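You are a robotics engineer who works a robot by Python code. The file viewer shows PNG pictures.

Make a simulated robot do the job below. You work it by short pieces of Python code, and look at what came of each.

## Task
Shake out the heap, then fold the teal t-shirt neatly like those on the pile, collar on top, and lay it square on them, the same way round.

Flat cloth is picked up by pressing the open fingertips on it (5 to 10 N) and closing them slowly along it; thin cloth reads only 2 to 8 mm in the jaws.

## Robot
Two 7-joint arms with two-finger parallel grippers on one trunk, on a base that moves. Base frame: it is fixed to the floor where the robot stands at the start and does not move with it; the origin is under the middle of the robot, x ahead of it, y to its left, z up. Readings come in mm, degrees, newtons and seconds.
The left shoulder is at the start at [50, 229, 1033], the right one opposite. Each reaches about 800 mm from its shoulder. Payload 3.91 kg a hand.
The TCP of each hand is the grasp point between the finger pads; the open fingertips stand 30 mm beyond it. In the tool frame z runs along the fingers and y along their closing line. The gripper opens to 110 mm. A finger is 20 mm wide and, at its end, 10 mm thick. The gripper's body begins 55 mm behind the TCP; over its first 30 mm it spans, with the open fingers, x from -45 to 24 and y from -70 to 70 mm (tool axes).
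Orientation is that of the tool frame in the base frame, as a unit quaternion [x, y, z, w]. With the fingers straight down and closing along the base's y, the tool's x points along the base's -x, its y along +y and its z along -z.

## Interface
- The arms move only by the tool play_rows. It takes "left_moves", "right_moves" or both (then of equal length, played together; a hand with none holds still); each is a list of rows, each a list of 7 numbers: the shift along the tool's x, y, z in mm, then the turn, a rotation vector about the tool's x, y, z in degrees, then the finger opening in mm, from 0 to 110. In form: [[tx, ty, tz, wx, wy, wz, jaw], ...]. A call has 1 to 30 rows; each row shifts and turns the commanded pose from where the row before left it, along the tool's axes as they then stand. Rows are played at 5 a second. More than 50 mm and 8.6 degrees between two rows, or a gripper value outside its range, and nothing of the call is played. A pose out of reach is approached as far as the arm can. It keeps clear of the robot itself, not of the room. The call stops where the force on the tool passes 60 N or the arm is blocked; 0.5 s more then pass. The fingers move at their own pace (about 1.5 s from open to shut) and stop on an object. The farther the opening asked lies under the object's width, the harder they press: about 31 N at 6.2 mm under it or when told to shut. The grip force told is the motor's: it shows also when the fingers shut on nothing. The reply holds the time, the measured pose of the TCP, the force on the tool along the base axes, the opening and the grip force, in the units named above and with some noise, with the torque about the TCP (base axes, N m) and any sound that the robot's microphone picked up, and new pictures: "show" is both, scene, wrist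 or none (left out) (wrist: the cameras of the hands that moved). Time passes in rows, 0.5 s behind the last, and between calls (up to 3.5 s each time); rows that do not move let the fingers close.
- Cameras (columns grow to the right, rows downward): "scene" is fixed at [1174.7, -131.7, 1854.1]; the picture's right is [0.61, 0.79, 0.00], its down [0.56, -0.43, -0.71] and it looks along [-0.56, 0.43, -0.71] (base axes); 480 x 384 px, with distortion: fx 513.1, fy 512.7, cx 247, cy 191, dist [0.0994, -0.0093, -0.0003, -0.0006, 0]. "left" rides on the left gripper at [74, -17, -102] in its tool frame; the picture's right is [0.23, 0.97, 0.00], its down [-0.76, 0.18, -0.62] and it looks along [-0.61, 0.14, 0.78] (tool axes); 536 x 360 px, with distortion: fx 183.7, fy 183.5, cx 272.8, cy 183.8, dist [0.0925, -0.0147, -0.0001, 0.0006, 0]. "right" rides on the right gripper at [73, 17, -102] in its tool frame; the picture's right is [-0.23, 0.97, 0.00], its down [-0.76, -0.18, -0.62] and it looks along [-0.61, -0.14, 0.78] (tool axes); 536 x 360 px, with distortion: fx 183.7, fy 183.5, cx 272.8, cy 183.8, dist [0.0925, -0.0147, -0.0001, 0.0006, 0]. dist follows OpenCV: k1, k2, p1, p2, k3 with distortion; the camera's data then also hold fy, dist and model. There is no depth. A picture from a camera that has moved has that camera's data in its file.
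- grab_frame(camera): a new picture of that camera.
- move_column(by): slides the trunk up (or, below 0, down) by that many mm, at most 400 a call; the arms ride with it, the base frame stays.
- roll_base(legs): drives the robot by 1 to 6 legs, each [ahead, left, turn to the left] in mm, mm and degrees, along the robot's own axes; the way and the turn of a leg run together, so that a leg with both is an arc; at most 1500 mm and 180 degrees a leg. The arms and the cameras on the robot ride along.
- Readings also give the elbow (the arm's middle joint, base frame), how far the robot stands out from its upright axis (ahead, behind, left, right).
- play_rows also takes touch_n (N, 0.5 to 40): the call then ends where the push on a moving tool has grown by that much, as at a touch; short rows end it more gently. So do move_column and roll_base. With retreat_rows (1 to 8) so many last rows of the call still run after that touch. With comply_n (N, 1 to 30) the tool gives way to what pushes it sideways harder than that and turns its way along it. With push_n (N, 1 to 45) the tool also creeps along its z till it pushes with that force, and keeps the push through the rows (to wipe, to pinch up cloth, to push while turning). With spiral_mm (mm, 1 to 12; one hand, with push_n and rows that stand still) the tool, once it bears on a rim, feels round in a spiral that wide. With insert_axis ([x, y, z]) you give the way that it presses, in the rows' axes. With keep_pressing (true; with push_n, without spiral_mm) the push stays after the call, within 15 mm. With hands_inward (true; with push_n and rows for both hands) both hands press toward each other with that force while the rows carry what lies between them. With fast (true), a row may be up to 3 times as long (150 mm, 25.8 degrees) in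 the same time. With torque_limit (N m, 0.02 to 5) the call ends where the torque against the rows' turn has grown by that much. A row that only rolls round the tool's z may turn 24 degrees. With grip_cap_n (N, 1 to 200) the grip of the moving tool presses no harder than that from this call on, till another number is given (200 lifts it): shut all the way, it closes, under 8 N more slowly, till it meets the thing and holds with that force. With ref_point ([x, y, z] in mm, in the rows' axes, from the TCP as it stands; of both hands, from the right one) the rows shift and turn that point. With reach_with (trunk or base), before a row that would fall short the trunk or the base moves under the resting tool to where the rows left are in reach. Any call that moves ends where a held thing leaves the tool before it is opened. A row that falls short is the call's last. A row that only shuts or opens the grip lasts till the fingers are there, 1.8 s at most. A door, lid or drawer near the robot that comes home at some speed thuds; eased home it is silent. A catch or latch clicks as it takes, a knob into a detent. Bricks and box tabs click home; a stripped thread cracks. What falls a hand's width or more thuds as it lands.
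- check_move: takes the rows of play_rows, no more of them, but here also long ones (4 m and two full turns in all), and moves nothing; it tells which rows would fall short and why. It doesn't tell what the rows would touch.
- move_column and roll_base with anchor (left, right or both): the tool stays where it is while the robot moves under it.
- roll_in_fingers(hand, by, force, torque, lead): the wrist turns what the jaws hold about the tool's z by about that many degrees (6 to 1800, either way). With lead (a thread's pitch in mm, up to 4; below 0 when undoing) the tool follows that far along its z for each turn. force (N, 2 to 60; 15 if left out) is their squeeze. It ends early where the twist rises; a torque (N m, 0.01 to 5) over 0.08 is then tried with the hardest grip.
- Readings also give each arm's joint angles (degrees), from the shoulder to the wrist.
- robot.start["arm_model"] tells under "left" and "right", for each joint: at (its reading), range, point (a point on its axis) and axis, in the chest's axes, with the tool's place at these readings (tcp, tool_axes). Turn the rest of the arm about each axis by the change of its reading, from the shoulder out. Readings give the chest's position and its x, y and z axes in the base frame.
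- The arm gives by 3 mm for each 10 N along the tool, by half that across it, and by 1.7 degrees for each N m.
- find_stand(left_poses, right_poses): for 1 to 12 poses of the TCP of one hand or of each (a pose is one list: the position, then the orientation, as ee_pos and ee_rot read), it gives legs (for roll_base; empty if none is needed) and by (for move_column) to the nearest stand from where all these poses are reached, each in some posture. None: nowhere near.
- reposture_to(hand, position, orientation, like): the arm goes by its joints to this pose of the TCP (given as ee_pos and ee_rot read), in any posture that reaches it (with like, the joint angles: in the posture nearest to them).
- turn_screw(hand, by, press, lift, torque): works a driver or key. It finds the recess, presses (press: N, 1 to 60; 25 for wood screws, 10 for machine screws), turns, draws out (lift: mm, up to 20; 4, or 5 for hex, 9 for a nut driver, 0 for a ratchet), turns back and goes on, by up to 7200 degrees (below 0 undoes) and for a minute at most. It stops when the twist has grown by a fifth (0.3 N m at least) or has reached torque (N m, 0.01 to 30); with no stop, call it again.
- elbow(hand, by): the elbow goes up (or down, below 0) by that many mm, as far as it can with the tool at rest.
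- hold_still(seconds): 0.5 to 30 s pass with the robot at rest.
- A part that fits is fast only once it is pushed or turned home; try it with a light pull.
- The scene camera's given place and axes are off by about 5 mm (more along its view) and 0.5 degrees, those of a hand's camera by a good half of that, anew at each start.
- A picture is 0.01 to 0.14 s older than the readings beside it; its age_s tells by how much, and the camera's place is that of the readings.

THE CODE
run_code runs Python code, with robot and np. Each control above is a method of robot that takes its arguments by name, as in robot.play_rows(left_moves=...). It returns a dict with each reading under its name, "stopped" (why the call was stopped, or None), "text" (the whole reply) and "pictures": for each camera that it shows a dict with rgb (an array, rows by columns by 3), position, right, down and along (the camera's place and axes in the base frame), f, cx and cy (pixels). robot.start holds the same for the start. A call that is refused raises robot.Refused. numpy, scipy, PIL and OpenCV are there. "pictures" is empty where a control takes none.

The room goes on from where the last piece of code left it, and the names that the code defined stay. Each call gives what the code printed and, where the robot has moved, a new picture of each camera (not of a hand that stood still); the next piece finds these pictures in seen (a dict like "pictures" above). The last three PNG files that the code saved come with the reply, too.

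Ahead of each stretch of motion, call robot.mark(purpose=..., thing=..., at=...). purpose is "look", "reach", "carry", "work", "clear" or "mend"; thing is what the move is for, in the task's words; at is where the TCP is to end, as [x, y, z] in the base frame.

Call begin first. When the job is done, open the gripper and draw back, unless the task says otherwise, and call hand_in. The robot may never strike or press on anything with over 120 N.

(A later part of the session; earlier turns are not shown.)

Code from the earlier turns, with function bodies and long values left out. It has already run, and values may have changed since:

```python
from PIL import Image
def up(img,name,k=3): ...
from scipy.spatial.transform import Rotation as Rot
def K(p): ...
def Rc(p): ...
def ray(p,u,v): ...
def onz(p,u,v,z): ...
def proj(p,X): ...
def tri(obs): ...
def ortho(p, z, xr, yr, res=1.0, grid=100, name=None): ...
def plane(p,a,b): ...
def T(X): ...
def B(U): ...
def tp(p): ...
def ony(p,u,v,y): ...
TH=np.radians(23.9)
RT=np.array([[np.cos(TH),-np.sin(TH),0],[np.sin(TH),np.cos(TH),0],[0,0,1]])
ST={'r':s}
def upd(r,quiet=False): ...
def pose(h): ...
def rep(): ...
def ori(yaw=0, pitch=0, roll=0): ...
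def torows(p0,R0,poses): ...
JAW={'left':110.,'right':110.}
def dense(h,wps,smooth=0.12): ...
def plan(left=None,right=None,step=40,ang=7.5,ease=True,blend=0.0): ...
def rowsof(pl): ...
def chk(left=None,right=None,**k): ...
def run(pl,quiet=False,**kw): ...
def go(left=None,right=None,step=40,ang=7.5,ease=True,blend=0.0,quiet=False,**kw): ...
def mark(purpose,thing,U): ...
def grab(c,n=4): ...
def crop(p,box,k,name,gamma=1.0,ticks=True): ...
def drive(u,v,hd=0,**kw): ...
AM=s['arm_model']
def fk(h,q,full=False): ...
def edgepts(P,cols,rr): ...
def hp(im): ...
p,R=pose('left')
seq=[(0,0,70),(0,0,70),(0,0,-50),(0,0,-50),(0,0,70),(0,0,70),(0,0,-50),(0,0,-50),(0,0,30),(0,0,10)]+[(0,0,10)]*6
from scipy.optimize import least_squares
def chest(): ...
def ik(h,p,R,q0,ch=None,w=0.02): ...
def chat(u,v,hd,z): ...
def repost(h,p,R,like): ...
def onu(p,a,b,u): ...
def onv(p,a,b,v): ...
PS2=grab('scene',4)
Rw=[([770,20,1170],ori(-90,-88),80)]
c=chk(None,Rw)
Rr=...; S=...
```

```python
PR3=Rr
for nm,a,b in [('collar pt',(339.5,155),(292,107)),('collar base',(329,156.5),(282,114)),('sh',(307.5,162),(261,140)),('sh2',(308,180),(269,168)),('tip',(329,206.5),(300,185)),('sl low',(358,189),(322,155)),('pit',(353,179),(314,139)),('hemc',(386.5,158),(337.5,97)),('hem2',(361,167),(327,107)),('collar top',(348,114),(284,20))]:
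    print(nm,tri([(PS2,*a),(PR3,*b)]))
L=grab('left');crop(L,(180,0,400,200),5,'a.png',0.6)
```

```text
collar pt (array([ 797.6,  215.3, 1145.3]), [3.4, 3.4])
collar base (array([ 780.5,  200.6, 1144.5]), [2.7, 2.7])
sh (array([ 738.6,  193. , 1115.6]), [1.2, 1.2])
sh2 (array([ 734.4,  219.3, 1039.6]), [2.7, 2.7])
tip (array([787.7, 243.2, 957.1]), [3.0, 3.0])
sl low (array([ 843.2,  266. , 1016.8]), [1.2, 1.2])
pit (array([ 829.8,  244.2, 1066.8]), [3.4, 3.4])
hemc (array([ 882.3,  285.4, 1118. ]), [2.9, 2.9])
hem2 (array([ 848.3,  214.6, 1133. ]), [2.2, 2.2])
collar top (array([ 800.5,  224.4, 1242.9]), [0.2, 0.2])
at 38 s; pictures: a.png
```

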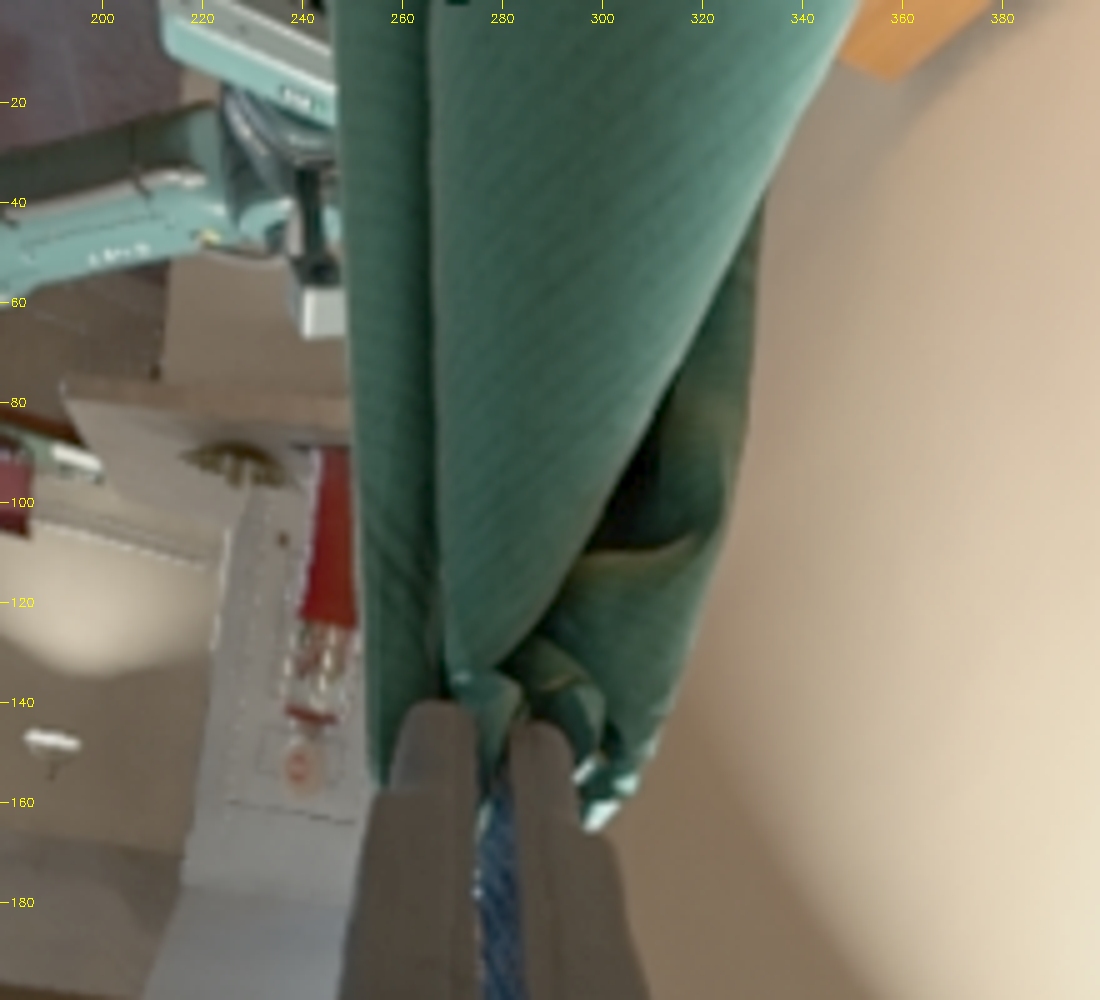

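```python
Rg=ori(-138,-78)
G=np.array([771,236,982.])
pre=G-Rg[:,2]*105
print(pre,Rg[:,2])
Rw=[(pre,Rg,60)]
c=chk(None,Rw)
if 'every row' in c['text']:
    mark('reach','teal t-shirt',G)
    r=go(None,Rw,step=40)
    Rr=grab('right');S=grab('scene')
    crop(Rr,(130,0,410,230),5,'a.png',0.7)
    print(proj(Rr,[G,[787.7,243.2,957.1],[734.4,219.3,1039.6],[843,266,1017]]))
```

```text
[ 694.7  167.3 1003.8] [ 0.7  0.7 -0.2]
every row is in reach
t 41.2 stopped None | base [358.1 203.4] 0.1 chest z 1233.3
  left [ 790.7  300.9 1441.1] z [0.16, -0.89, -0.42] y [0.98, 0.18, -0.0] F [ 0.1  0.1 -1. ] w 3.5 g 30.8 q [-53.5, 130.8, 93.9, 90.8, 148.2, -62.0, -29.5] el [ 580.1  652.8 1363.9]
  right [ 693.3  167.3 1003.9] z [0.73, 0.65, -0.21] y [0.67, -0.75, -0.01] F [-0.5 -0.1  0.4] w 61.6 g 0.1 q [-9.2, 34.8, -40.9, 139.4, -5.9, -32.2, -154.8] el [ 383.3 -193.8  971.9]
["right joints allow a turn about the tool's z of: [90.0, -110.0]"]
[[274.1 121.3]
 [282.1 129.8]
 [244.8  86.4]
 [285.5  55.1]]
at 41 s; pictures: scene, right, a.png
```

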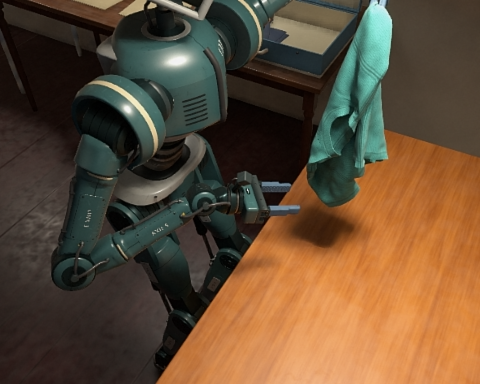

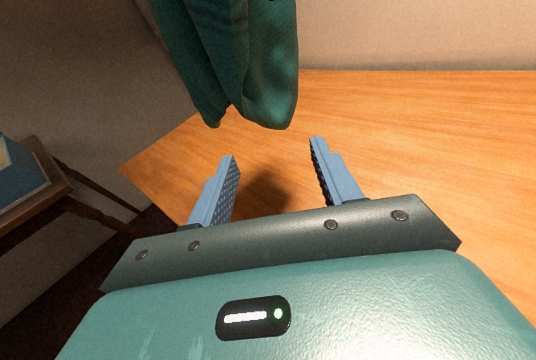

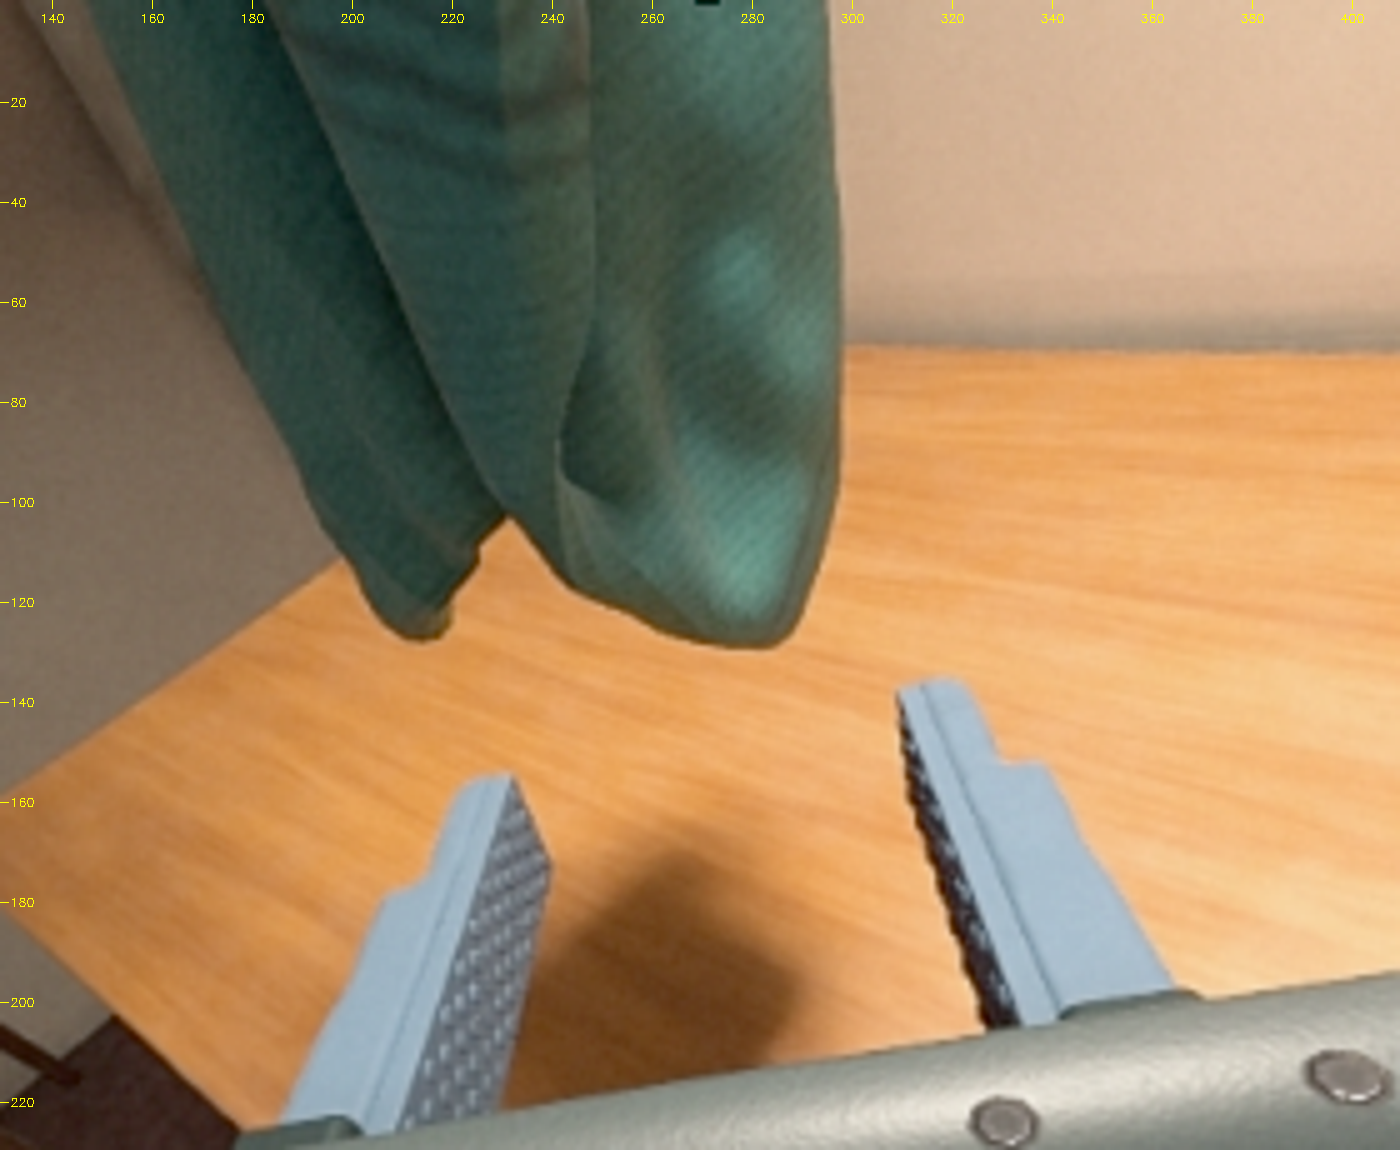

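```python
PR4=Rr
def poly(pts,n=30):
    pts=np.array(pts,float); t=np.linspace(0,len(pts)-1,n*(len(pts)-1)); return np.stack([np.interp(t,np.arange(len(pts)),pts[:,i]) for i in (0,1)],1)
sS=poly([(306,170),(308,181),(314,190),(321,201),(329,206.5),(340,205),(351,199),(358,189)],10)
for q in [(241,90),(243,108),(246,117),(255,122),(265,127),(283,129),(293,112)]:
    e=[(tri([(PR4,*q),(PS2,*a)]),a) for a in sS]; e.sort(key=lambda x:x[0][1][0])
    print(q,e[0],proj(PR3,e[0][0][0]))
p,R=pose('right')
print(proj(PR4,[p+R@[0,0,z] for z in (30,60,90,120,150)]))
```

```text
(241, 90) ((array([ 733.6,  224. , 1036.5]), [0.4, 0.4]), array([307.6, 178.9])) [[270.3 168.3]]
(243, 108) ((array([ 734.4,  231.8, 1019.8]), [0.1, 0.1]), array([308.7, 182. ])) [[272.5 172.3]]
(246, 117) ((array([ 737.8,  237.3, 1007.7]), [0.1, 0.1]), array([310.5, 184.8])) [[275.3 174.8]]
(255, 122) ((array([746.5, 237.8, 996.5]), [0.2, 0.2]), array([313.6, 189.3])) [[280.2 177.9]]
(265, 127) ((array([814.9, 307.6, 926.7]), [0.1, 0.1]), array([347.5, 200.9])) [[309.4 176.8]]
(283, 129) ((array([783. , 236.5, 963.3]), [0.1, 0.1]), array([326.2, 204.6])) [[298.7 186.4]]
(293, 112) ((array([777.3, 212. , 994.1]), [0.1, 0.1]), array([321.3, 201.2])) [[295.3 183.8]]
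[[273.7 155.2]
 [273.7 139.3]
 [273.7 127. ]
 [273.6 117.2]
 [273.6 109.3]]
at 41 s; pictures: none, as the robot has not moved
```

```python
G=np.array([770,235,986.])
p,R=pose('right')
r=go(None,[(G,R,56)],step=30,quiet=True)
Rr=grab('right',1);crop(Rr,(180,40,380,230),4,'a.png',0.7)
r=upd(robot.play_rows(right_moves=[[0,0,0,0,0,0,0]]*2));JAW['right']=0
Rr=grab('right',2);crop(Rr,(180,40,380,230),4,'b.png',0.7)
```

```text
t 48.7 stopped None | base [358.2 203.5] 0.1 chest z 1233.5
  left [ 790.5  301.  1441. ] z [0.16, -0.89, -0.42] y [0.98, 0.18, -0.0] F [ 0.1 -0.1 -1.4] w 3.5 g 31.5 q [-53.5, 130.7, 93.9, 90.9, 148.2, -62.0, -29.5] el [ 580.7  653.7 1364.1]
  right [770.2 235.7 985.5] z [0.73, 0.66, -0.21] y [0.67, -0.74, -0.0] F [-0.1 -0.5  0.4] w 3.1 g 9.4 q [10.7, 23.4, -51.0, 121.1, -6.5, -34.2, -150.0] el [ 476.9 -135.8  950. ]
at 49 s; pictures: scene, right, a.png, b.png
```

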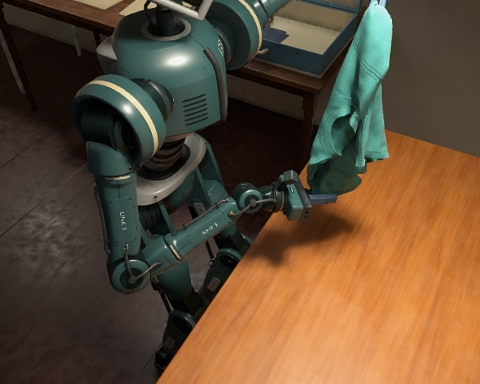

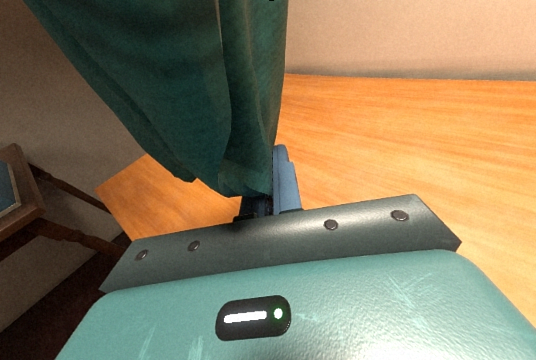

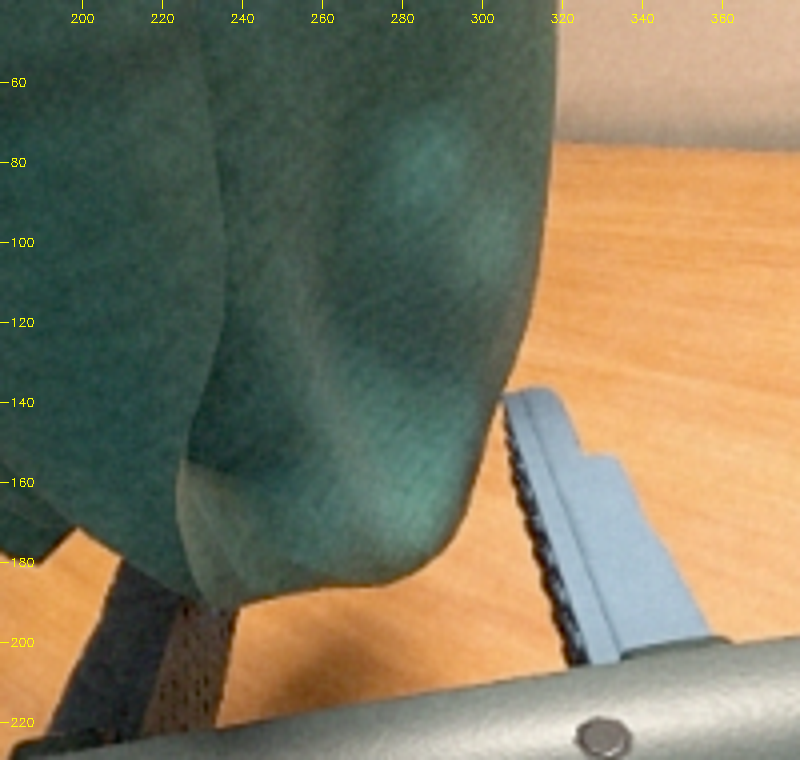

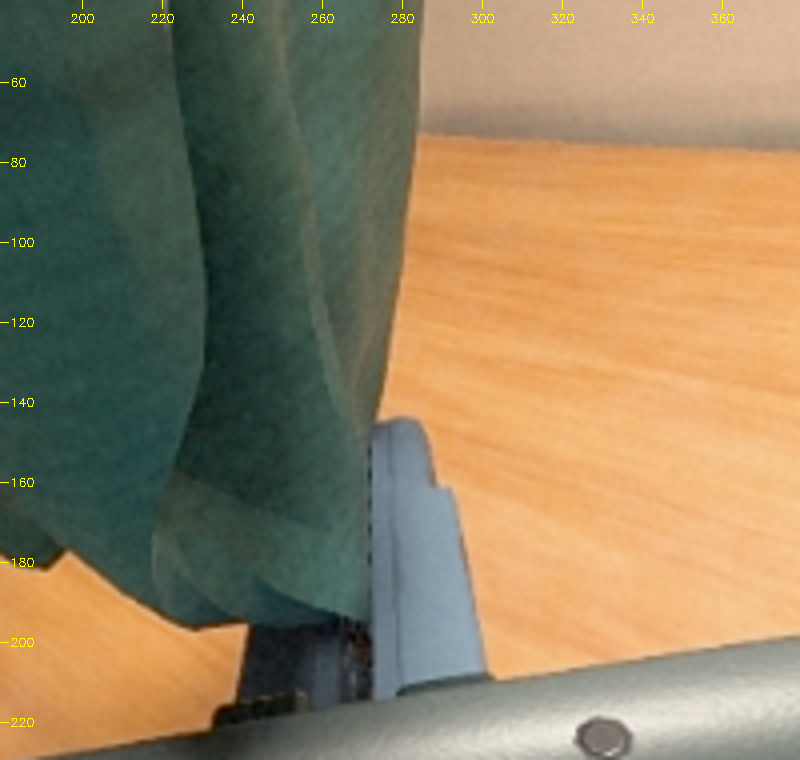

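```python
def tipw(t,R,j=0,d=20): return (np.array(t,float)-d*R[:,2],R,j)
def tip(h,d=20):
    p,R=pose(h); return p+d*R[:,2]
print(tip('left'),tip('right'),np.linalg.norm(tip('left')-tip('right')))
Lw=[tipw([800,370,1400],ori(-85,55,15)),tipw([810,440,1300],ori(-90,35,35))]
Rw=[tipw([800,70,1140],ori(-115,-55,20)),tipw([810,0,1300],ori(-90,-30,45))]
c=chk(Lw,Rw,blend=2)
for q0 in ([60,70,-70,100,-60,70,-90],[60,70,-70,100,100,-70,90]):
    print(ik('right',*Rw[-1][:2],q0))
print(ik('left',*Lw[-1][:2],ST['r']['left_joint angles']))
```

```text
[ 793.8  283.2 1432.6] [784.7 248.8 981.4] 452.5744587298841
right hand would fall short: row 9, 10, 11, 12 (row 9: joint 7 at its end (1 is at the shoulder); short by 8.0 mm and 1.0 degrees; another posture of the arm reaches the last pose; with reach_with the robot looks for a place from which the rows are in reach)
(array([ 95.4,  64.6, -52.4, 124. , -93.7,  80.6, -15.5]), 0.0, array([ 556.6, -299.7, 1259.3]))
(array([ 93.7,  64. , -50.4, 124. ,  85.8, -81.6, 164.5]), 0.0, array([ 559.5, -298.4, 1255.8]))
(array([-51. , 107.5,  86.8, 113.9, 110.2, -68.1, -32. ]), 0.0, array([ 493.9,  720.9, 1303.4]))
at 49 s; pictures: scene
```

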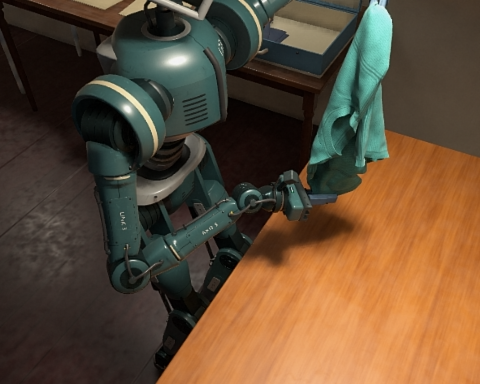

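```python
Lw=[tipw([800,330,1420],ori(-82,60,8)),tipw([805,390,1370],ori(-86,50,20)),tipw([810,440,1300],ori(-90,35,35))]
Rw=[tipw([795,150,1060],ori(-100,-80,0)),tipw([805,50,1180],ori(-90,-60,15)),tipw([810,0,1300],ori(-90,-30,45))]
c=chk(Lw,Rw,blend=2)
pl=plan(Lw,Rw,blend=2)
print([round(float(np.linalg.norm(a[0]+20*a[1][:,2]-b[0]-20*b[1][:,2]))) for a,b in zip(pl['left'],pl['right'])])
```

```text
every row is in reach
[445, 431, 420, 410, 399, 389, 381, 377, 378, 382, 389, 396, 405, 416, 431, 440]
at 49 s; pictures: scene
```

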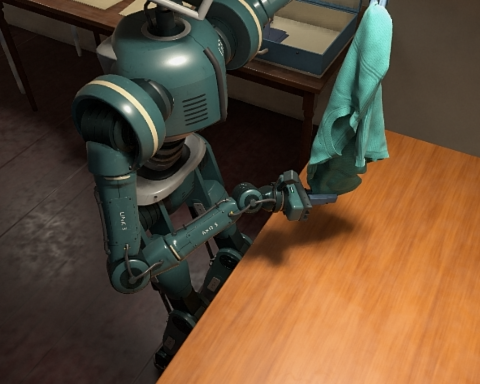

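```python
mark('work','shake out the heap',Rw[-1][0])
r=run(pl)
S=grab('scene',1);crop(S,(200,0,480,300),4,'a.png')
L=grab('left',1);Rr=grab('right',1)
crop(L,(0,0,536,240),3,'b.png',0.7);crop(Rr,(0,0,536,240),3,'c.png',0.7)
```

```text
t 52.5 stopped None | base [358.2 203.5] 0.1 chest z 1233.8
  left [ 799.1  449.6 1313.6] z [0.57, -0.47, -0.67] y [0.82, 0.33, 0.47] F [ 0.6 -0.2 -0.9] w 3.5 g 30.6 q [-47.0, 107.6, 82.1, 113.8, 111.2, -66.8, -32.9] el [ 489.9  720.3 1308. ]
  right [ 796.7   -6.3 1312.8] z [0.71, 0.35, -0.61] y [0.71, -0.36, 0.61] F [-0.2 -0.8  0.8] w 3.1 g 9.7 q [169.5, 60.1, -139.3, 123.8, -74.8, 47.1, -18.9] el [ 455.7 -289.4 1394. ]
["left joints allow a turn about the tool's z of: [140.0, -210.0]", "right joints allow a turn about the tool's z of: [190.0, -150.0]"]
at 53 s; pictures: scene, right, left, a.png, b.png, c.png
```

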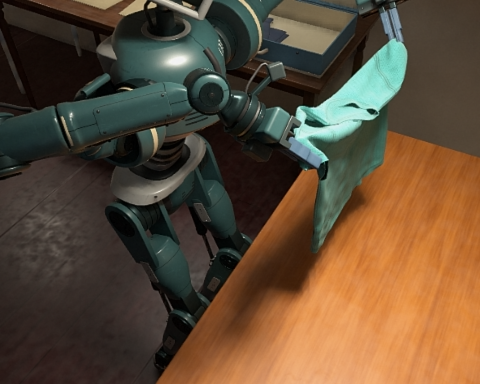

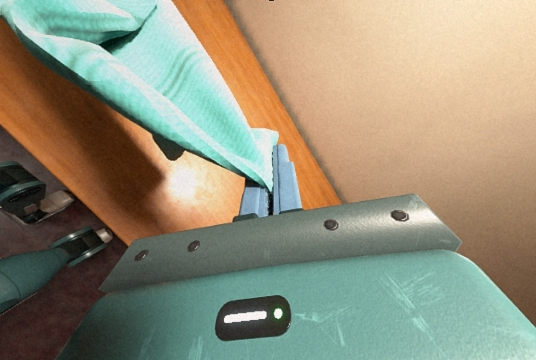

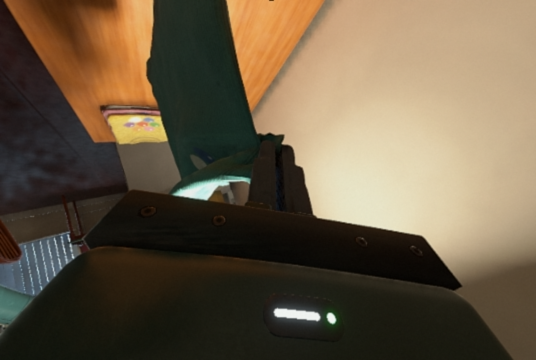

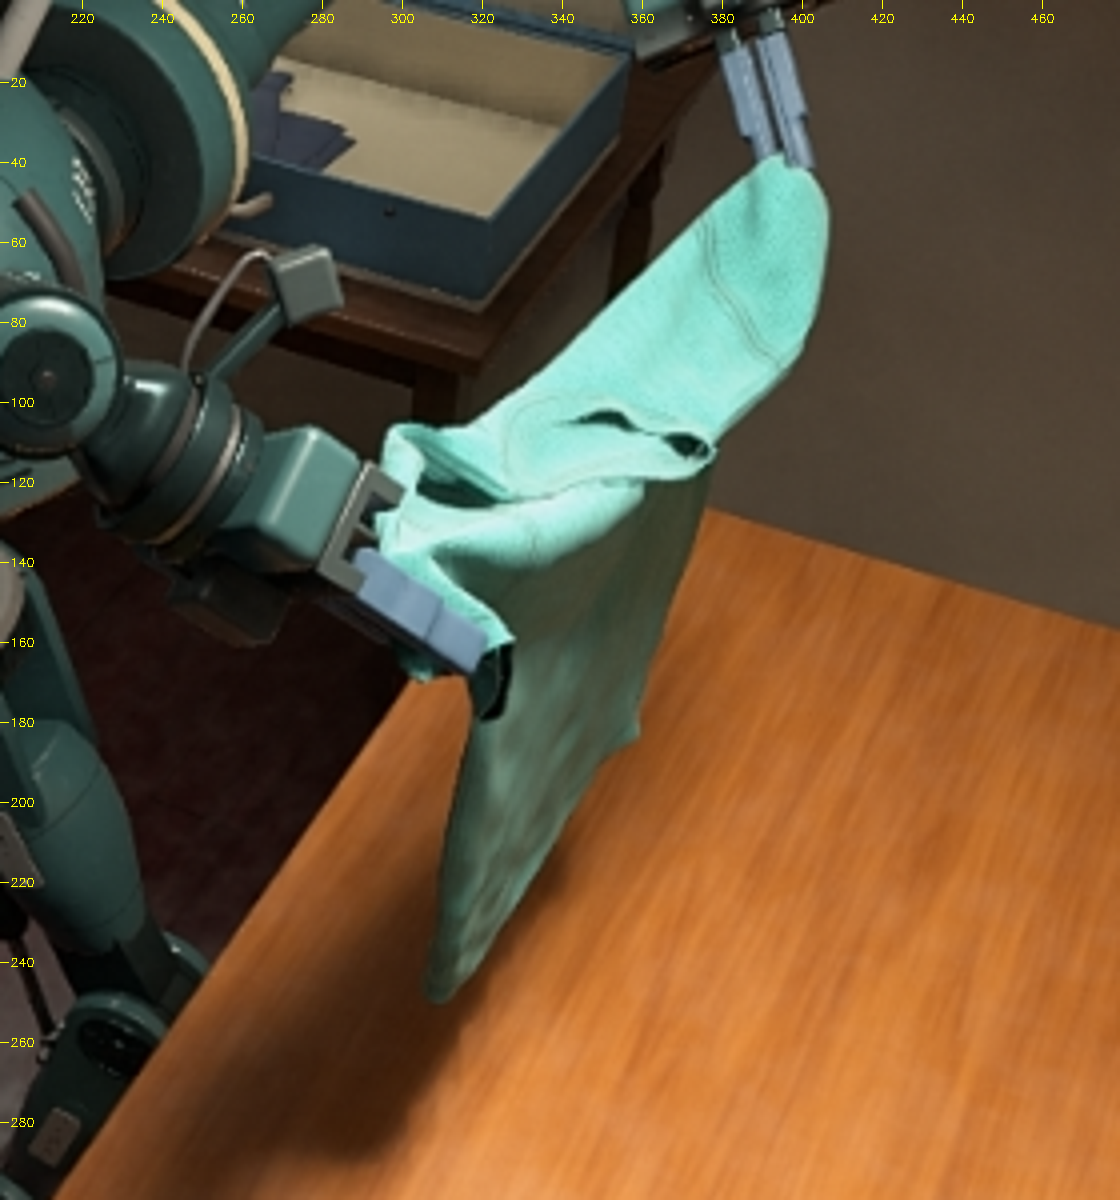

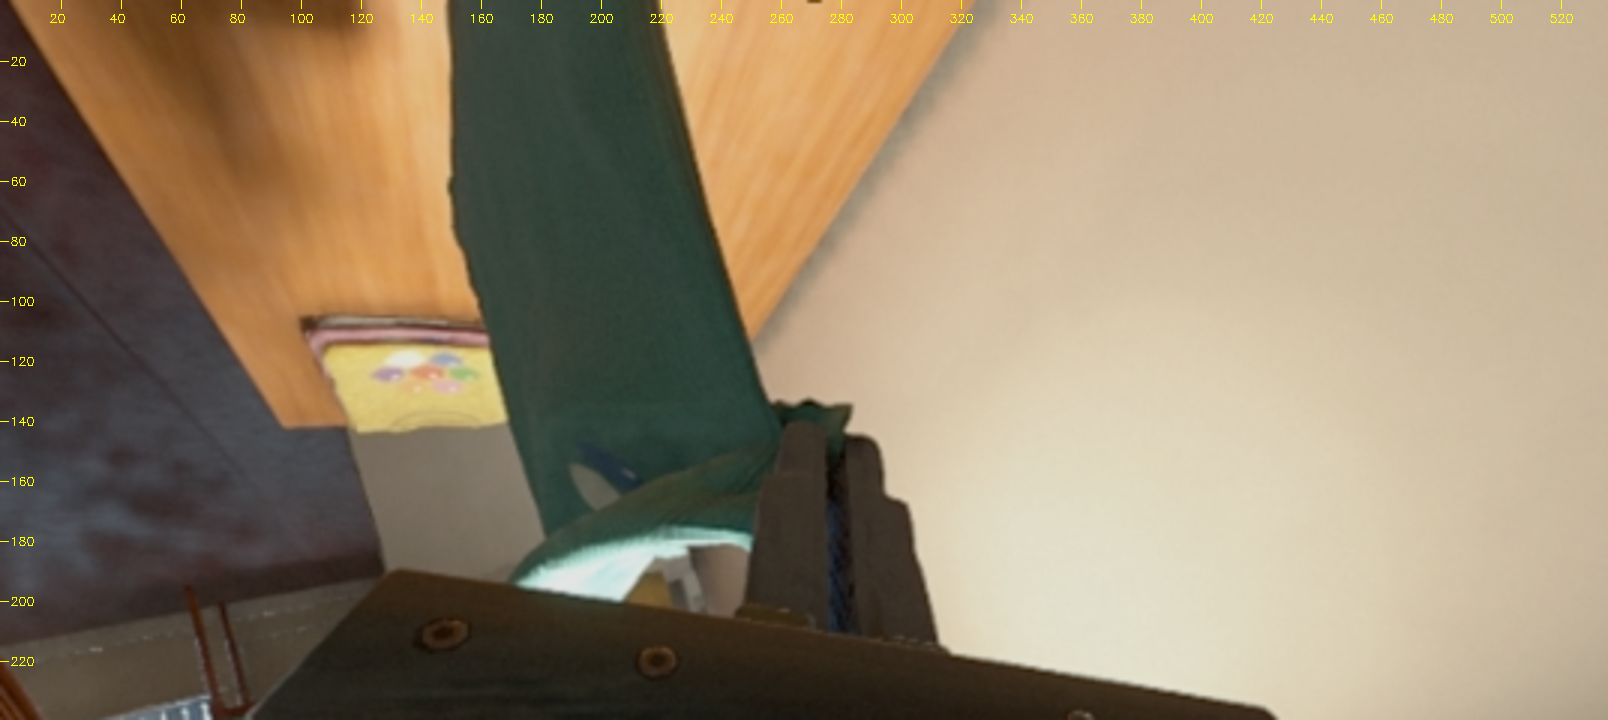

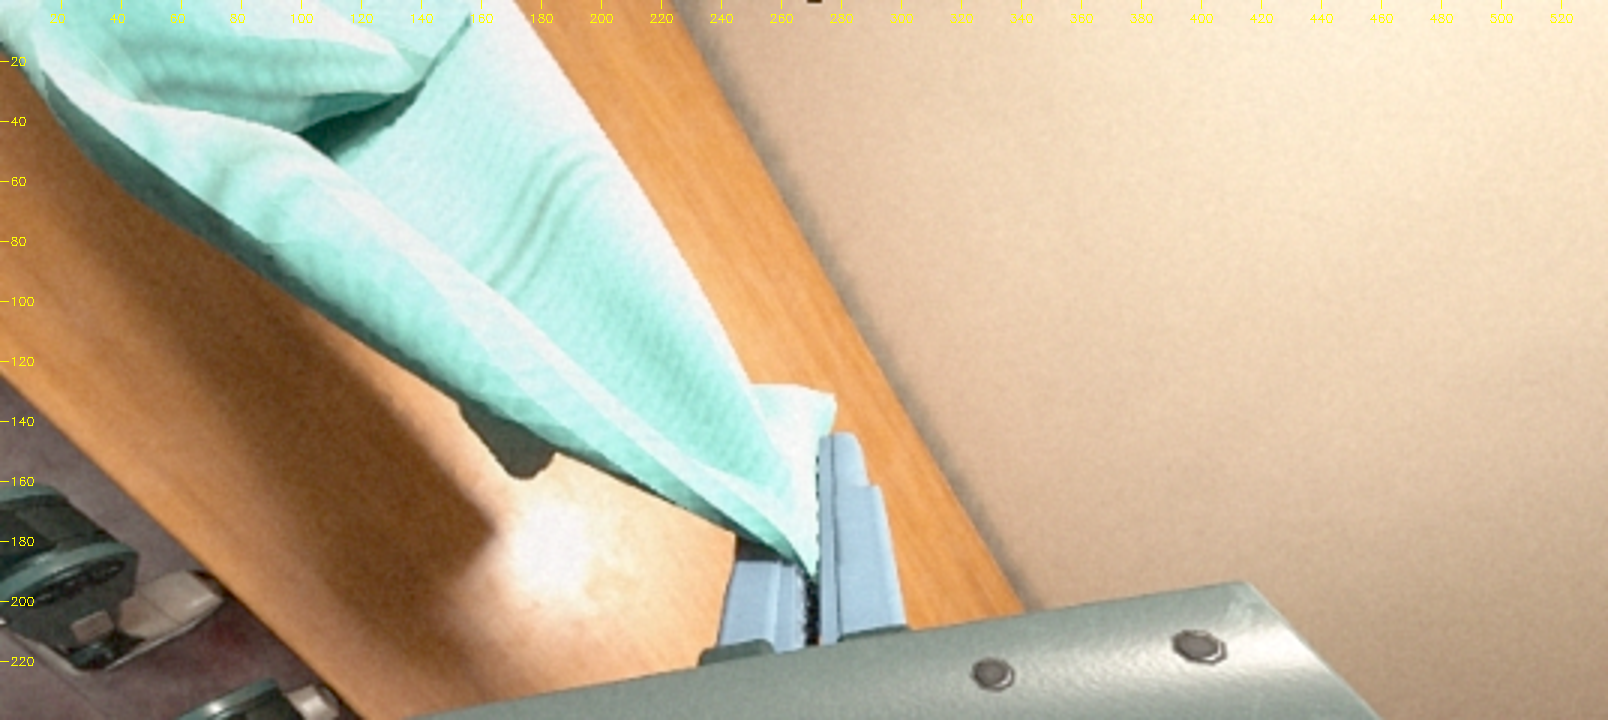

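```python
S=grab('scene',4);crop(S,(270,20,430,270),6,'a.png',1.5)
L=grab('left',4);Rr=grab('right',4)
crop(L,(100,0,340,220),5,'b.png',0.5);crop(Rr,(0,0,340,220),4,'c.png',1.8)
rep()
```

```text
t 52.5 stopped None | base [358.2 203.5] 0.1 chest z 1233.8
  left [ 799.1  449.6 1313.6] z [0.57, -0.47, -0.67] y [0.82, 0.33, 0.47] F [ 0.6 -0.2 -0.9] w 3.5 g 30.6 q [-47.0, 107.6, 82.1, 113.8, 111.2, -66.8, -32.9] el [ 489.9  720.3 1308. ]
  right [ 796.7   -6.3 1312.8] z [0.71, 0.35, -0.61] y [0.71, -0.36, 0.61] F [-0.2 -0.8  0.8] w 3.1 g 9.7 q [169.5, 60.1, -139.3, 123.8, -74.8, 47.1, -18.9] el [ 455.7 -289.4 1394. ]
at 54 s; pictures: a.png, b.png, c.png
```

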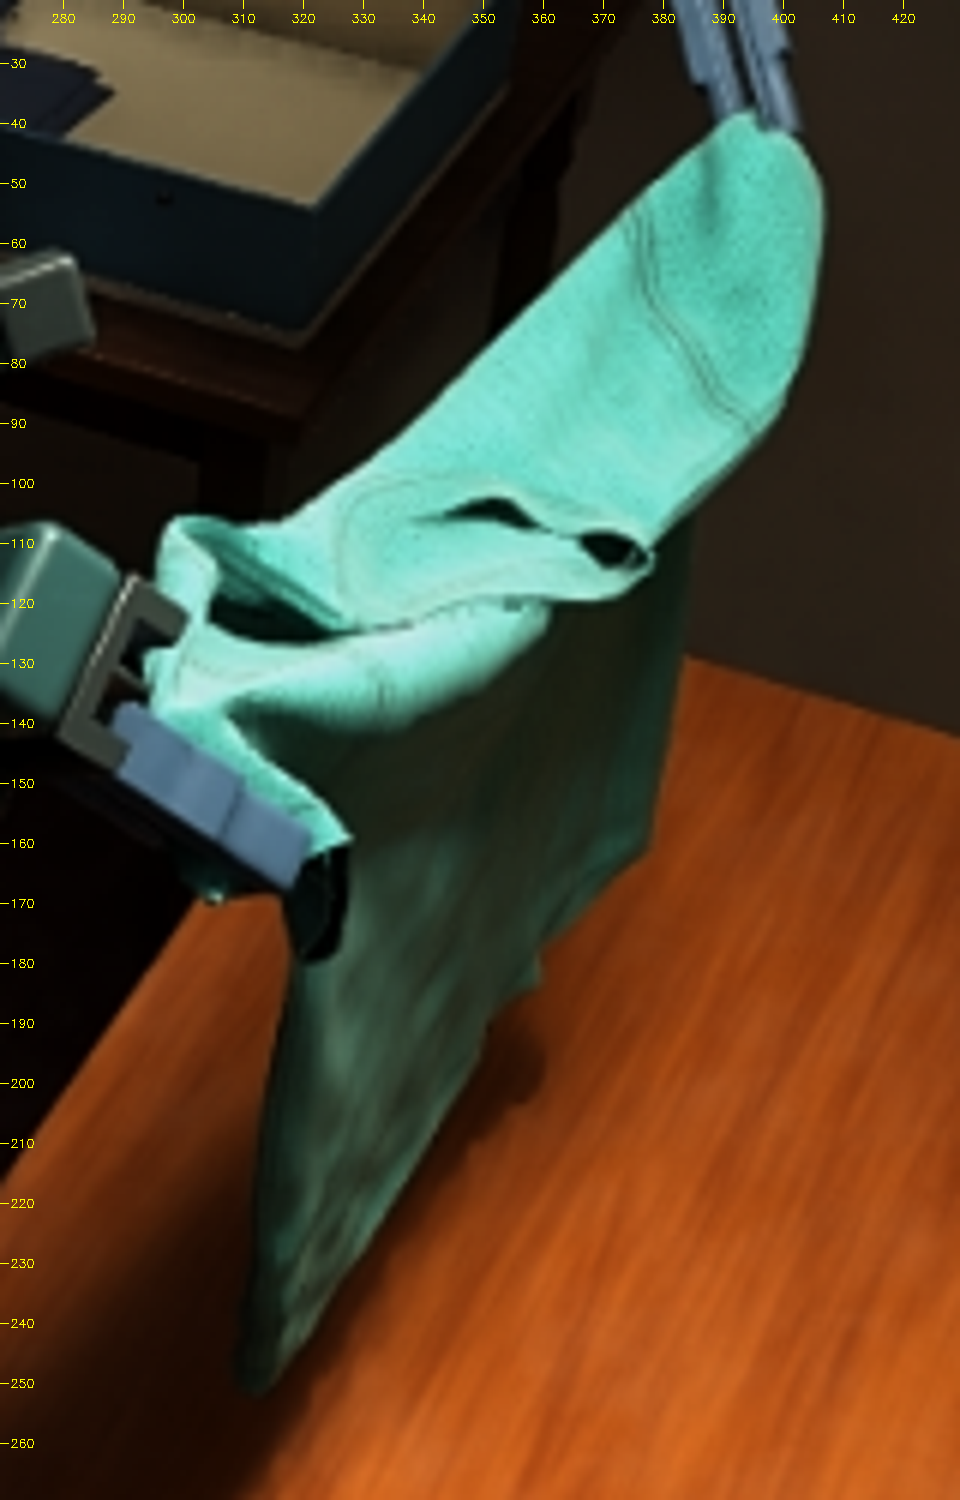

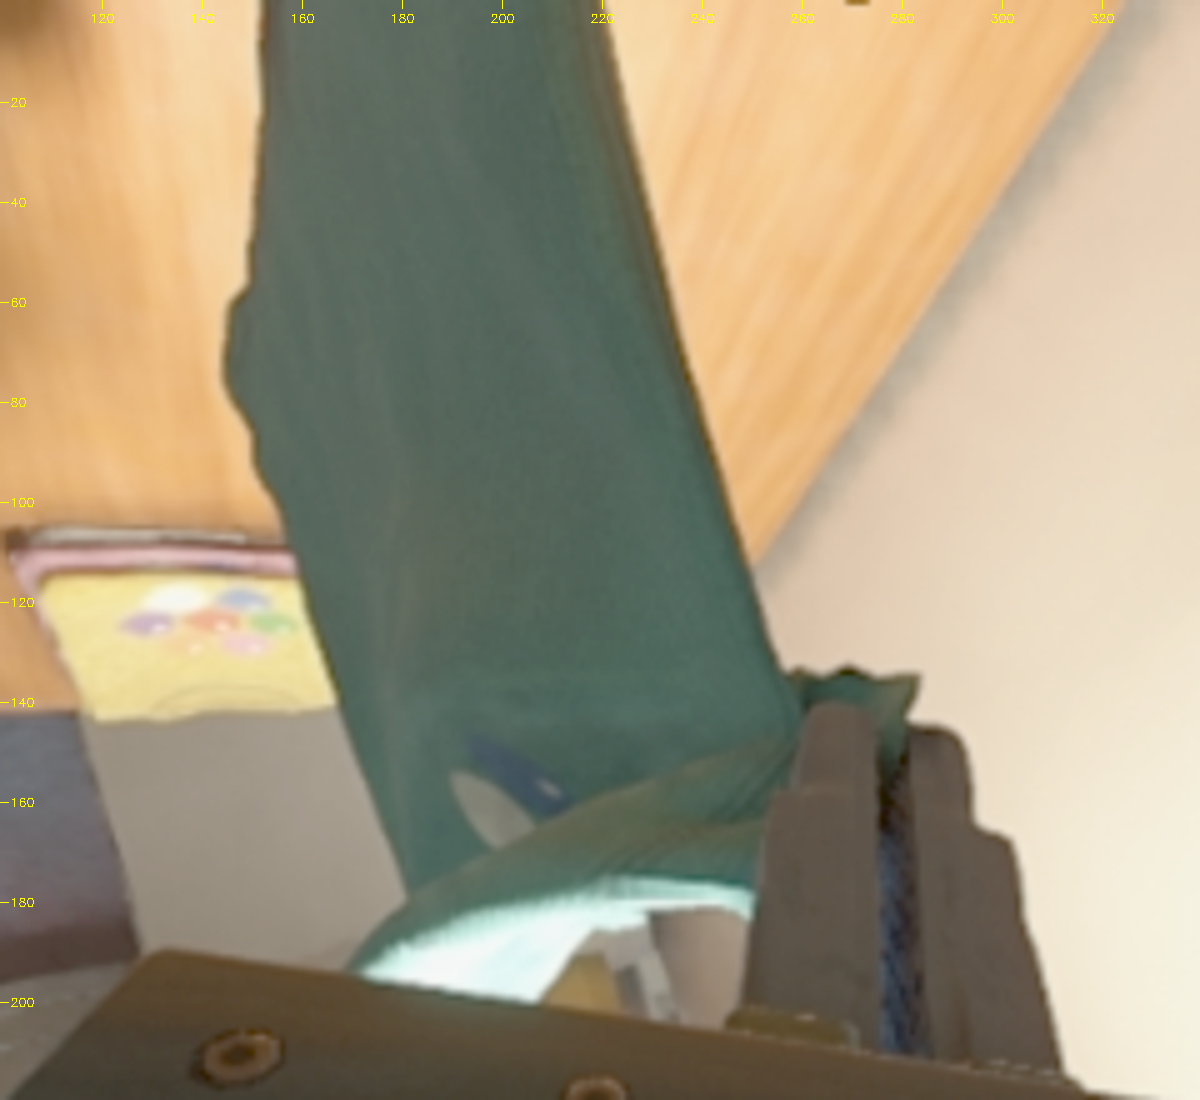

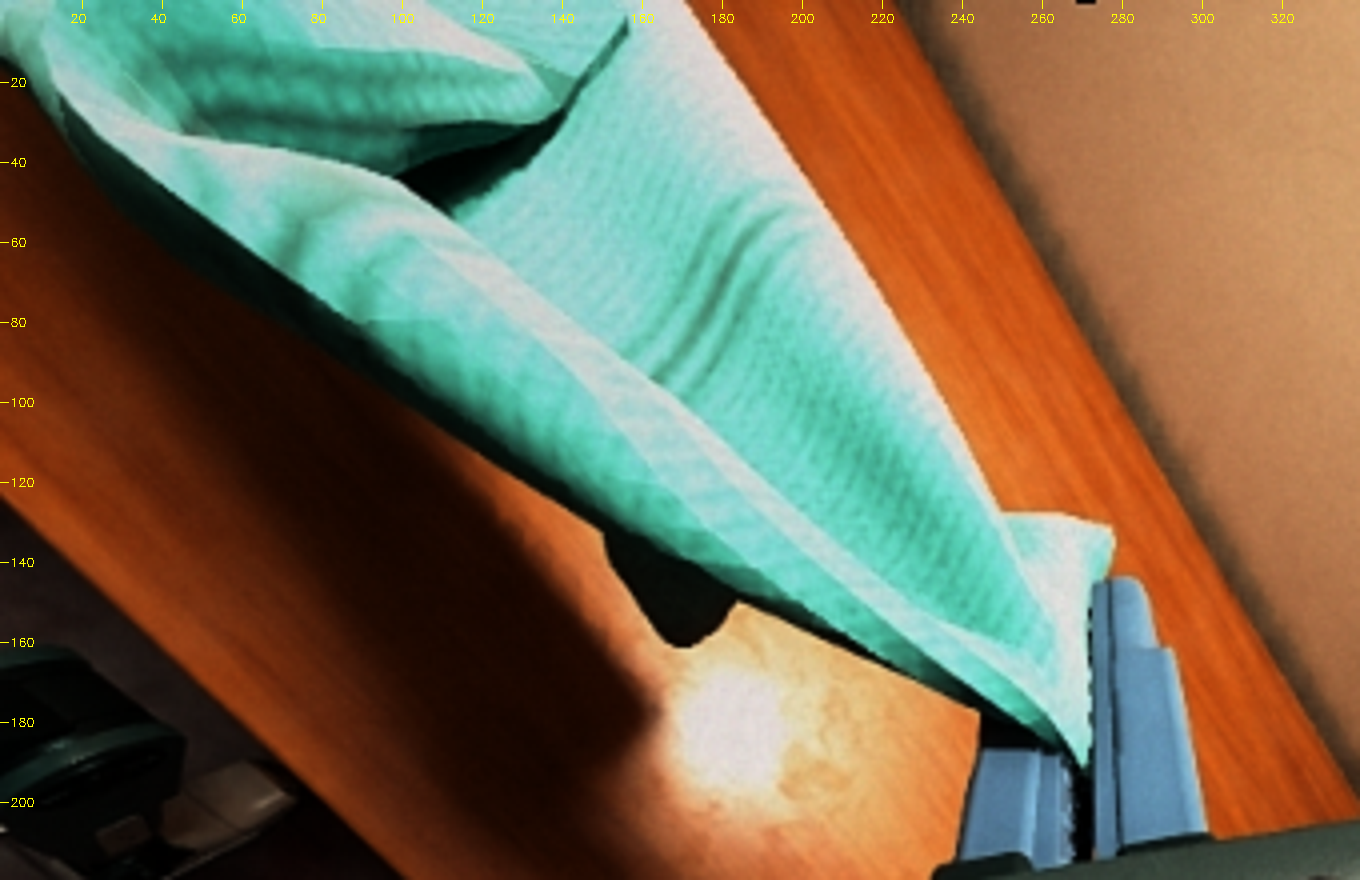

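```python
PS3=S;PL4=L;PR5=Rr
print('R hem',tri([(S,312,251),(Rr,170,161)]))
for u in (790,810,830,850):
    print(u,'Lhem',onu(S,378,161,u),'Rhem',onu(S,312,251,u),'Lsh',onu(S,399,90,u))
for z in (1180,1220,1260): print(z,'Lsh',onz(S,399,90,z),'collar',onz(S,378,112,z))
print('R hem L cam',proj(L,[onu(S,312,251,u) for u in (770,790,810,830)]))
print('collarR',tri([(S,357,104),(Rr,156,5)]))
print(proj(S,[tip('left'),tip('right')]))
```

```text
R hem (array([801.3, 102.7, 944.4]), [4.2, 4.2])
790 Lhem [790.  737.5 713.3] Rhem [790.  153.1 882.7] Lsh [790.  793.3 957.1]
810 Lhem [810.  621.9 812.2] Rhem [810.   88.1 966.9] Lsh [ 810.   672.8 1034.9]
830 Lhem [830.  506.2 911.1] Rhem [ 830.    23.1 1051.2] Lsh [ 830.   552.3 1112.6]
850 Lhem [ 850.   390.5 1010.1] Rhem [ 850.   -41.9 1135.4] Lsh [ 850.   431.8 1190.4]
1180 Lsh [ 847.3  448.  1180. ] collar [ 832.7  345.8 1180. ]
1220 Lsh [ 857.6  386.  1220. ] collar [ 843.8  289.9 1220. ]
1260 Lsh [ 867.9  324.  1260. ] collar [ 855.  234. 1260.]
R hem L cam [[ 92.7 -59. ]
 [128.1  26.3]
 [153.9  87.6]
 [172.6 133. ]]
collarR (array([ 820.7,  145.1, 1299.3]), [25.1, 25.1])
[[393.3  38.9]
 [309.3 160. ]]
at 54 s; pictures: none, as the robot has not moved
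```

```python
def ori2(yaw,az=0,tilt=0):
    a=np.radians(az); return Rot.from_rotvec(np.array([np.sin(a),-np.cos(a),0])*np.radians(tilt)).as_matrix()@ori(yaw)
print(ori2(0,0,30)[:,2],ori2(-90,90,30)[:,2].round(2))
def basepose():
    x,y,h=ST['r']['robot x, y, heading']; return T([x,y,0]),h-np.degrees(TH)
def rel(W,u,v,hd,dz=0):
    # way points meant for the stand (u,v,hd), moved to where they would be for the present stand
    b,h=basepose(); Q=Rot.from_euler('z',h-hd,degrees=True).as_matrix()
    return [(b+Q@(np.array(w[0],float)-[u,v,dz]),Q@w[1],*w[2:]) for w in W]
ST_=(370,420,-35)
b,h=basepose();Q=Rot.from_euler('z',ST_[2]-h,degrees=True).as_matrix()
for hh in ('left','right'): print(hh,np.array([*ST_[:2],0])+Q@(tip(hh)-b))
LwA=[tipw([990,240,1180],ori2(-145,-40,55)),tipw([1085,60,1085],ori2(-160,-35,60)),tipw([1095,110,985],ori2(-165,-35,58)),tipw([1097,250,865],ori2(-170,-30,50)),tipw([1097,385,792],ori2(-170,-25,42))]
RwA=[tipw([620,-10,1230],ori2(-150,0,45)),tipw([635,60,1150],ori2(-175,0,35)),tipw([640,110,1050],ori2(-180,0,25)),tipw([642,280,900],ori2(-180,20,15)),tipw([642,450,792],ori2(-180,45,12))]
c=chk(rel(LwA,*ST_),rel(RwA,*ST_),blend=1.5)
ch=chat(*ST_,1233)
for hh,W in (('left',LwA),('right',RwA)):
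    q=ST['r'][hh+'_joint angles']
    for w in W:
        q,e,el=ik(hh,w[0],w[1],q,ch); print(hh,q,e,el)
```

```text
[ 0.5  0.  -0.9] [ 0.   0.5 -0.9]
left [ 876.2  353.5 1300.2]
right [ 623.8   -6.3 1300.6]
left hand would fall short: row 10, 11, 12, 13, 14, 25, 26, 27 (row 10: joint 1, 2 at its end (1 is at the shoulder); short by 15.0 mm and 1.0 degrees; another posture of the arm reaches the last pose; with reach_with the robot looks for a place from which the rows are in reach)
left [-63.7 130.6  68.9 106.9  56.3 -53.7 -37.1] 0.0 [ 831.4  649.3 1322.3]
left [-64.  145.   48.6  87.3  40.9 -21.4 -33.8] 131.8 [ 835.3  575.9 1336.2]
left [-64.  145.   37.   89.5  29.  -17.9 -22.9] 138.3 [ 836.4  578.1 1333. ]
left [-64.  145.   19.6  92.5  16.8 -16.1 -11.5] 123.8 [ 837.7  582.5 1329.1]
left [-64.  145.    4.7  93.5   3.  -13.    4.7] 120.9 [ 838.3  587.1 1326.8]
right [ 162.4   63.1 -142.7  124.   -70.7   45.4  -13.7] 0.0 [ 174.   -53.1 1372.1]
right [ 155.    44.6 -144.7  131.   -79.    35.2   32.4] 0.0 [ 250.8  -31.5 1433.8]
right [ 138.    29.6 -140.9  131.4  -96.5   33.6   61.6] 0.0 [ 358.6  -25.2 1427.5]
right [ 106.    -0.6 -129.8  119.4 -114.7   42.1   95.2] 0.0 [ 537.3   46.4 1306.1]
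right [  72.   -21.  -123.9   89.8 -118.1   55.1   90.1] 0.0 [ 570.2  154.8 1134.8]
at 54 s; pictures: scene
```

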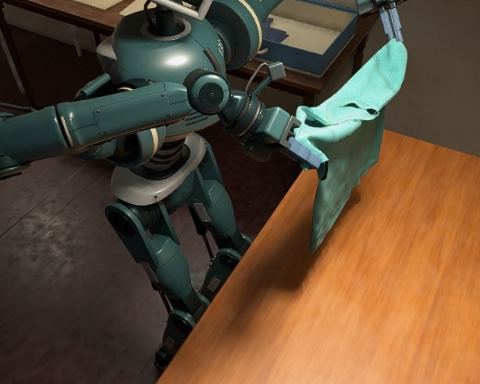

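```python
vl,vr=448,-4
LwB=[tipw([930,vl,1210],ori2(-90,0,55)),tipw([1065,vl,1100],ori2(-90,0,70)),tipw([1000,vl,1020],ori2(-90,0,60)),tipw([880,vl,895],ori2(-90,0,42)),tipw([800,vl,815],ori2(-90,0,30)),tipw([775,vl,800],ori2(-90,0,25))]
RwB=[tipw([930,vr,1260],ori2(-90,0,55)),tipw([1065,vr,1160],ori2(-90,0,70)),tipw([1000,vr,1080],ori2(-90,0,60)),tipw([875,vr,950],ori2(-90,0,42)),tipw([770,vr,845],ori2(-90,0,28)),tipw([705,vr,800],ori2(-90,0,18))]
c=chk(LwB,RwB,blend=1.0)
```

```text
left hand would fall short: row 16, 17, 18, 19, 20, 21, 22, 23 (row 16: joint 1, 2 at its end (1 is at the shoulder); short by 10.0 mm and 1.0 degrees; another posture of the arm reaches the last pose; with reach_with the robot looks for a place from which the rows are in reach)
at 54 s; pictures: scene
```

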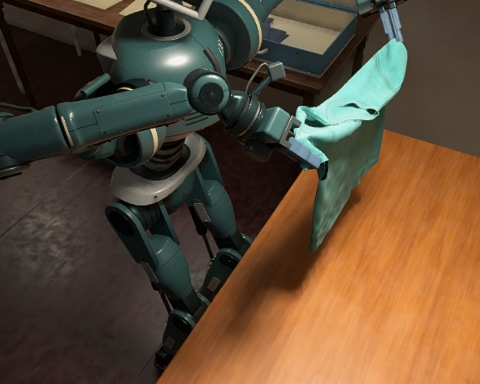

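```python
def sh(W,d): return [(np.array(w[0])+d,*w[1:]) for w in W]
for dv,dz in [(100,0),(150,0),(60,100),(100,100),(60,150),(100,150),(0,200),(60,200)]:
    print(dv,dz,end=' ');c=chk(sh(LwB,[0,dv,dz]),sh(RwB,[0,dv,dz]),blend=1.0)
```

```text
100 0 left hand would fall short: row 20, 21, 22, 23 (row 20: joint 1, 2 at its end (1 is at the shoulder); short by 19.0 mm and 2.0 degrees; another posture of the arm reaches the last pose; with reach_with the robot looks for a place from which the rows are in reach)
150 0 left hand would fall short: row 21, 22, 23 (row 21: joint 1 at its end (1 is at the shoulder); short by 29.0 mm and 3.0 degrees; another posture of the arm reaches the last pose; with reach_with the robot looks for a place from which the rows are in reach)
60 100 every row is in reach
100 100 every row is in reach
60 150 every row is in reach
100 150 every row is in reach
0 200 every row is in reach
60 200 every row is in reach
at 54 s; pictures: scene
```

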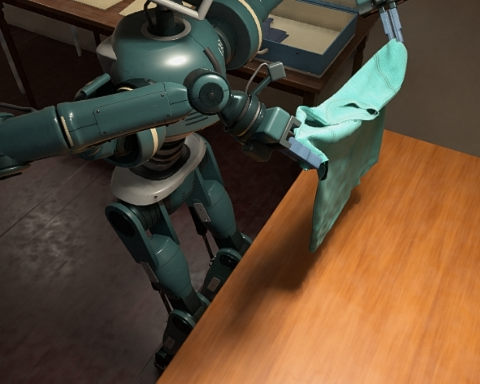

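```python
mark('work','shake out the heap',[830,470,1270])
Rl=ori2(-90,-15,50);Rr_=ori2(-90,5,52)
def P2(u,z,dv): return tipw([u,446+dv,z-35],Rl),tipw([u,-6+dv,z],Rr_)
seq=[P2(815,1300,5),P2(830,1215,10),P2(830,1215,10),P2(840,1305,15),P2(840,1305,15),P2(850,1215,20),P2(850,1215,20),P2(855,1305,25),P2(855,1305,25),P2(855,1305,25)]
pl={'left':[a for a,b in seq],'right':[b for a,b in seq]}
print([np.linalg.norm(x[3:6]).round(1) for x in rowsof(pl)['left_moves']][:2],[np.linalg.norm(x[3:6]).round(1) for x in rowsof(pl)['right_moves']][:2])
r=run(pl,fast=True)
r=upd(robot.move_column(by=-120))
S=grab('scene',2);crop(S,(240,20,460,320),4,'a.png',1.2)
```

```text
[np.float64(26.7), np.float64(0.0)] [np.float64(26.9), np.float64(0.0)]
Traceback (most recent call last):
  File "code33", line 8, in <module>
    r=run(pl,fast=True)
  File "code5", line 72, in run
    r=upd(robot.play_rows(**{k:v[i:i+sz] for k,v in a.items()},**kw),True)
          ~~~~~~~~~~~~~~~^^^^^^^^^^^^^^^^^^^^^^^^^^^^^^^^^^^^^^^^^^^
Refused: row 1 steps farther than a row can; nothing moved
at 54 s; pictures: scene
```

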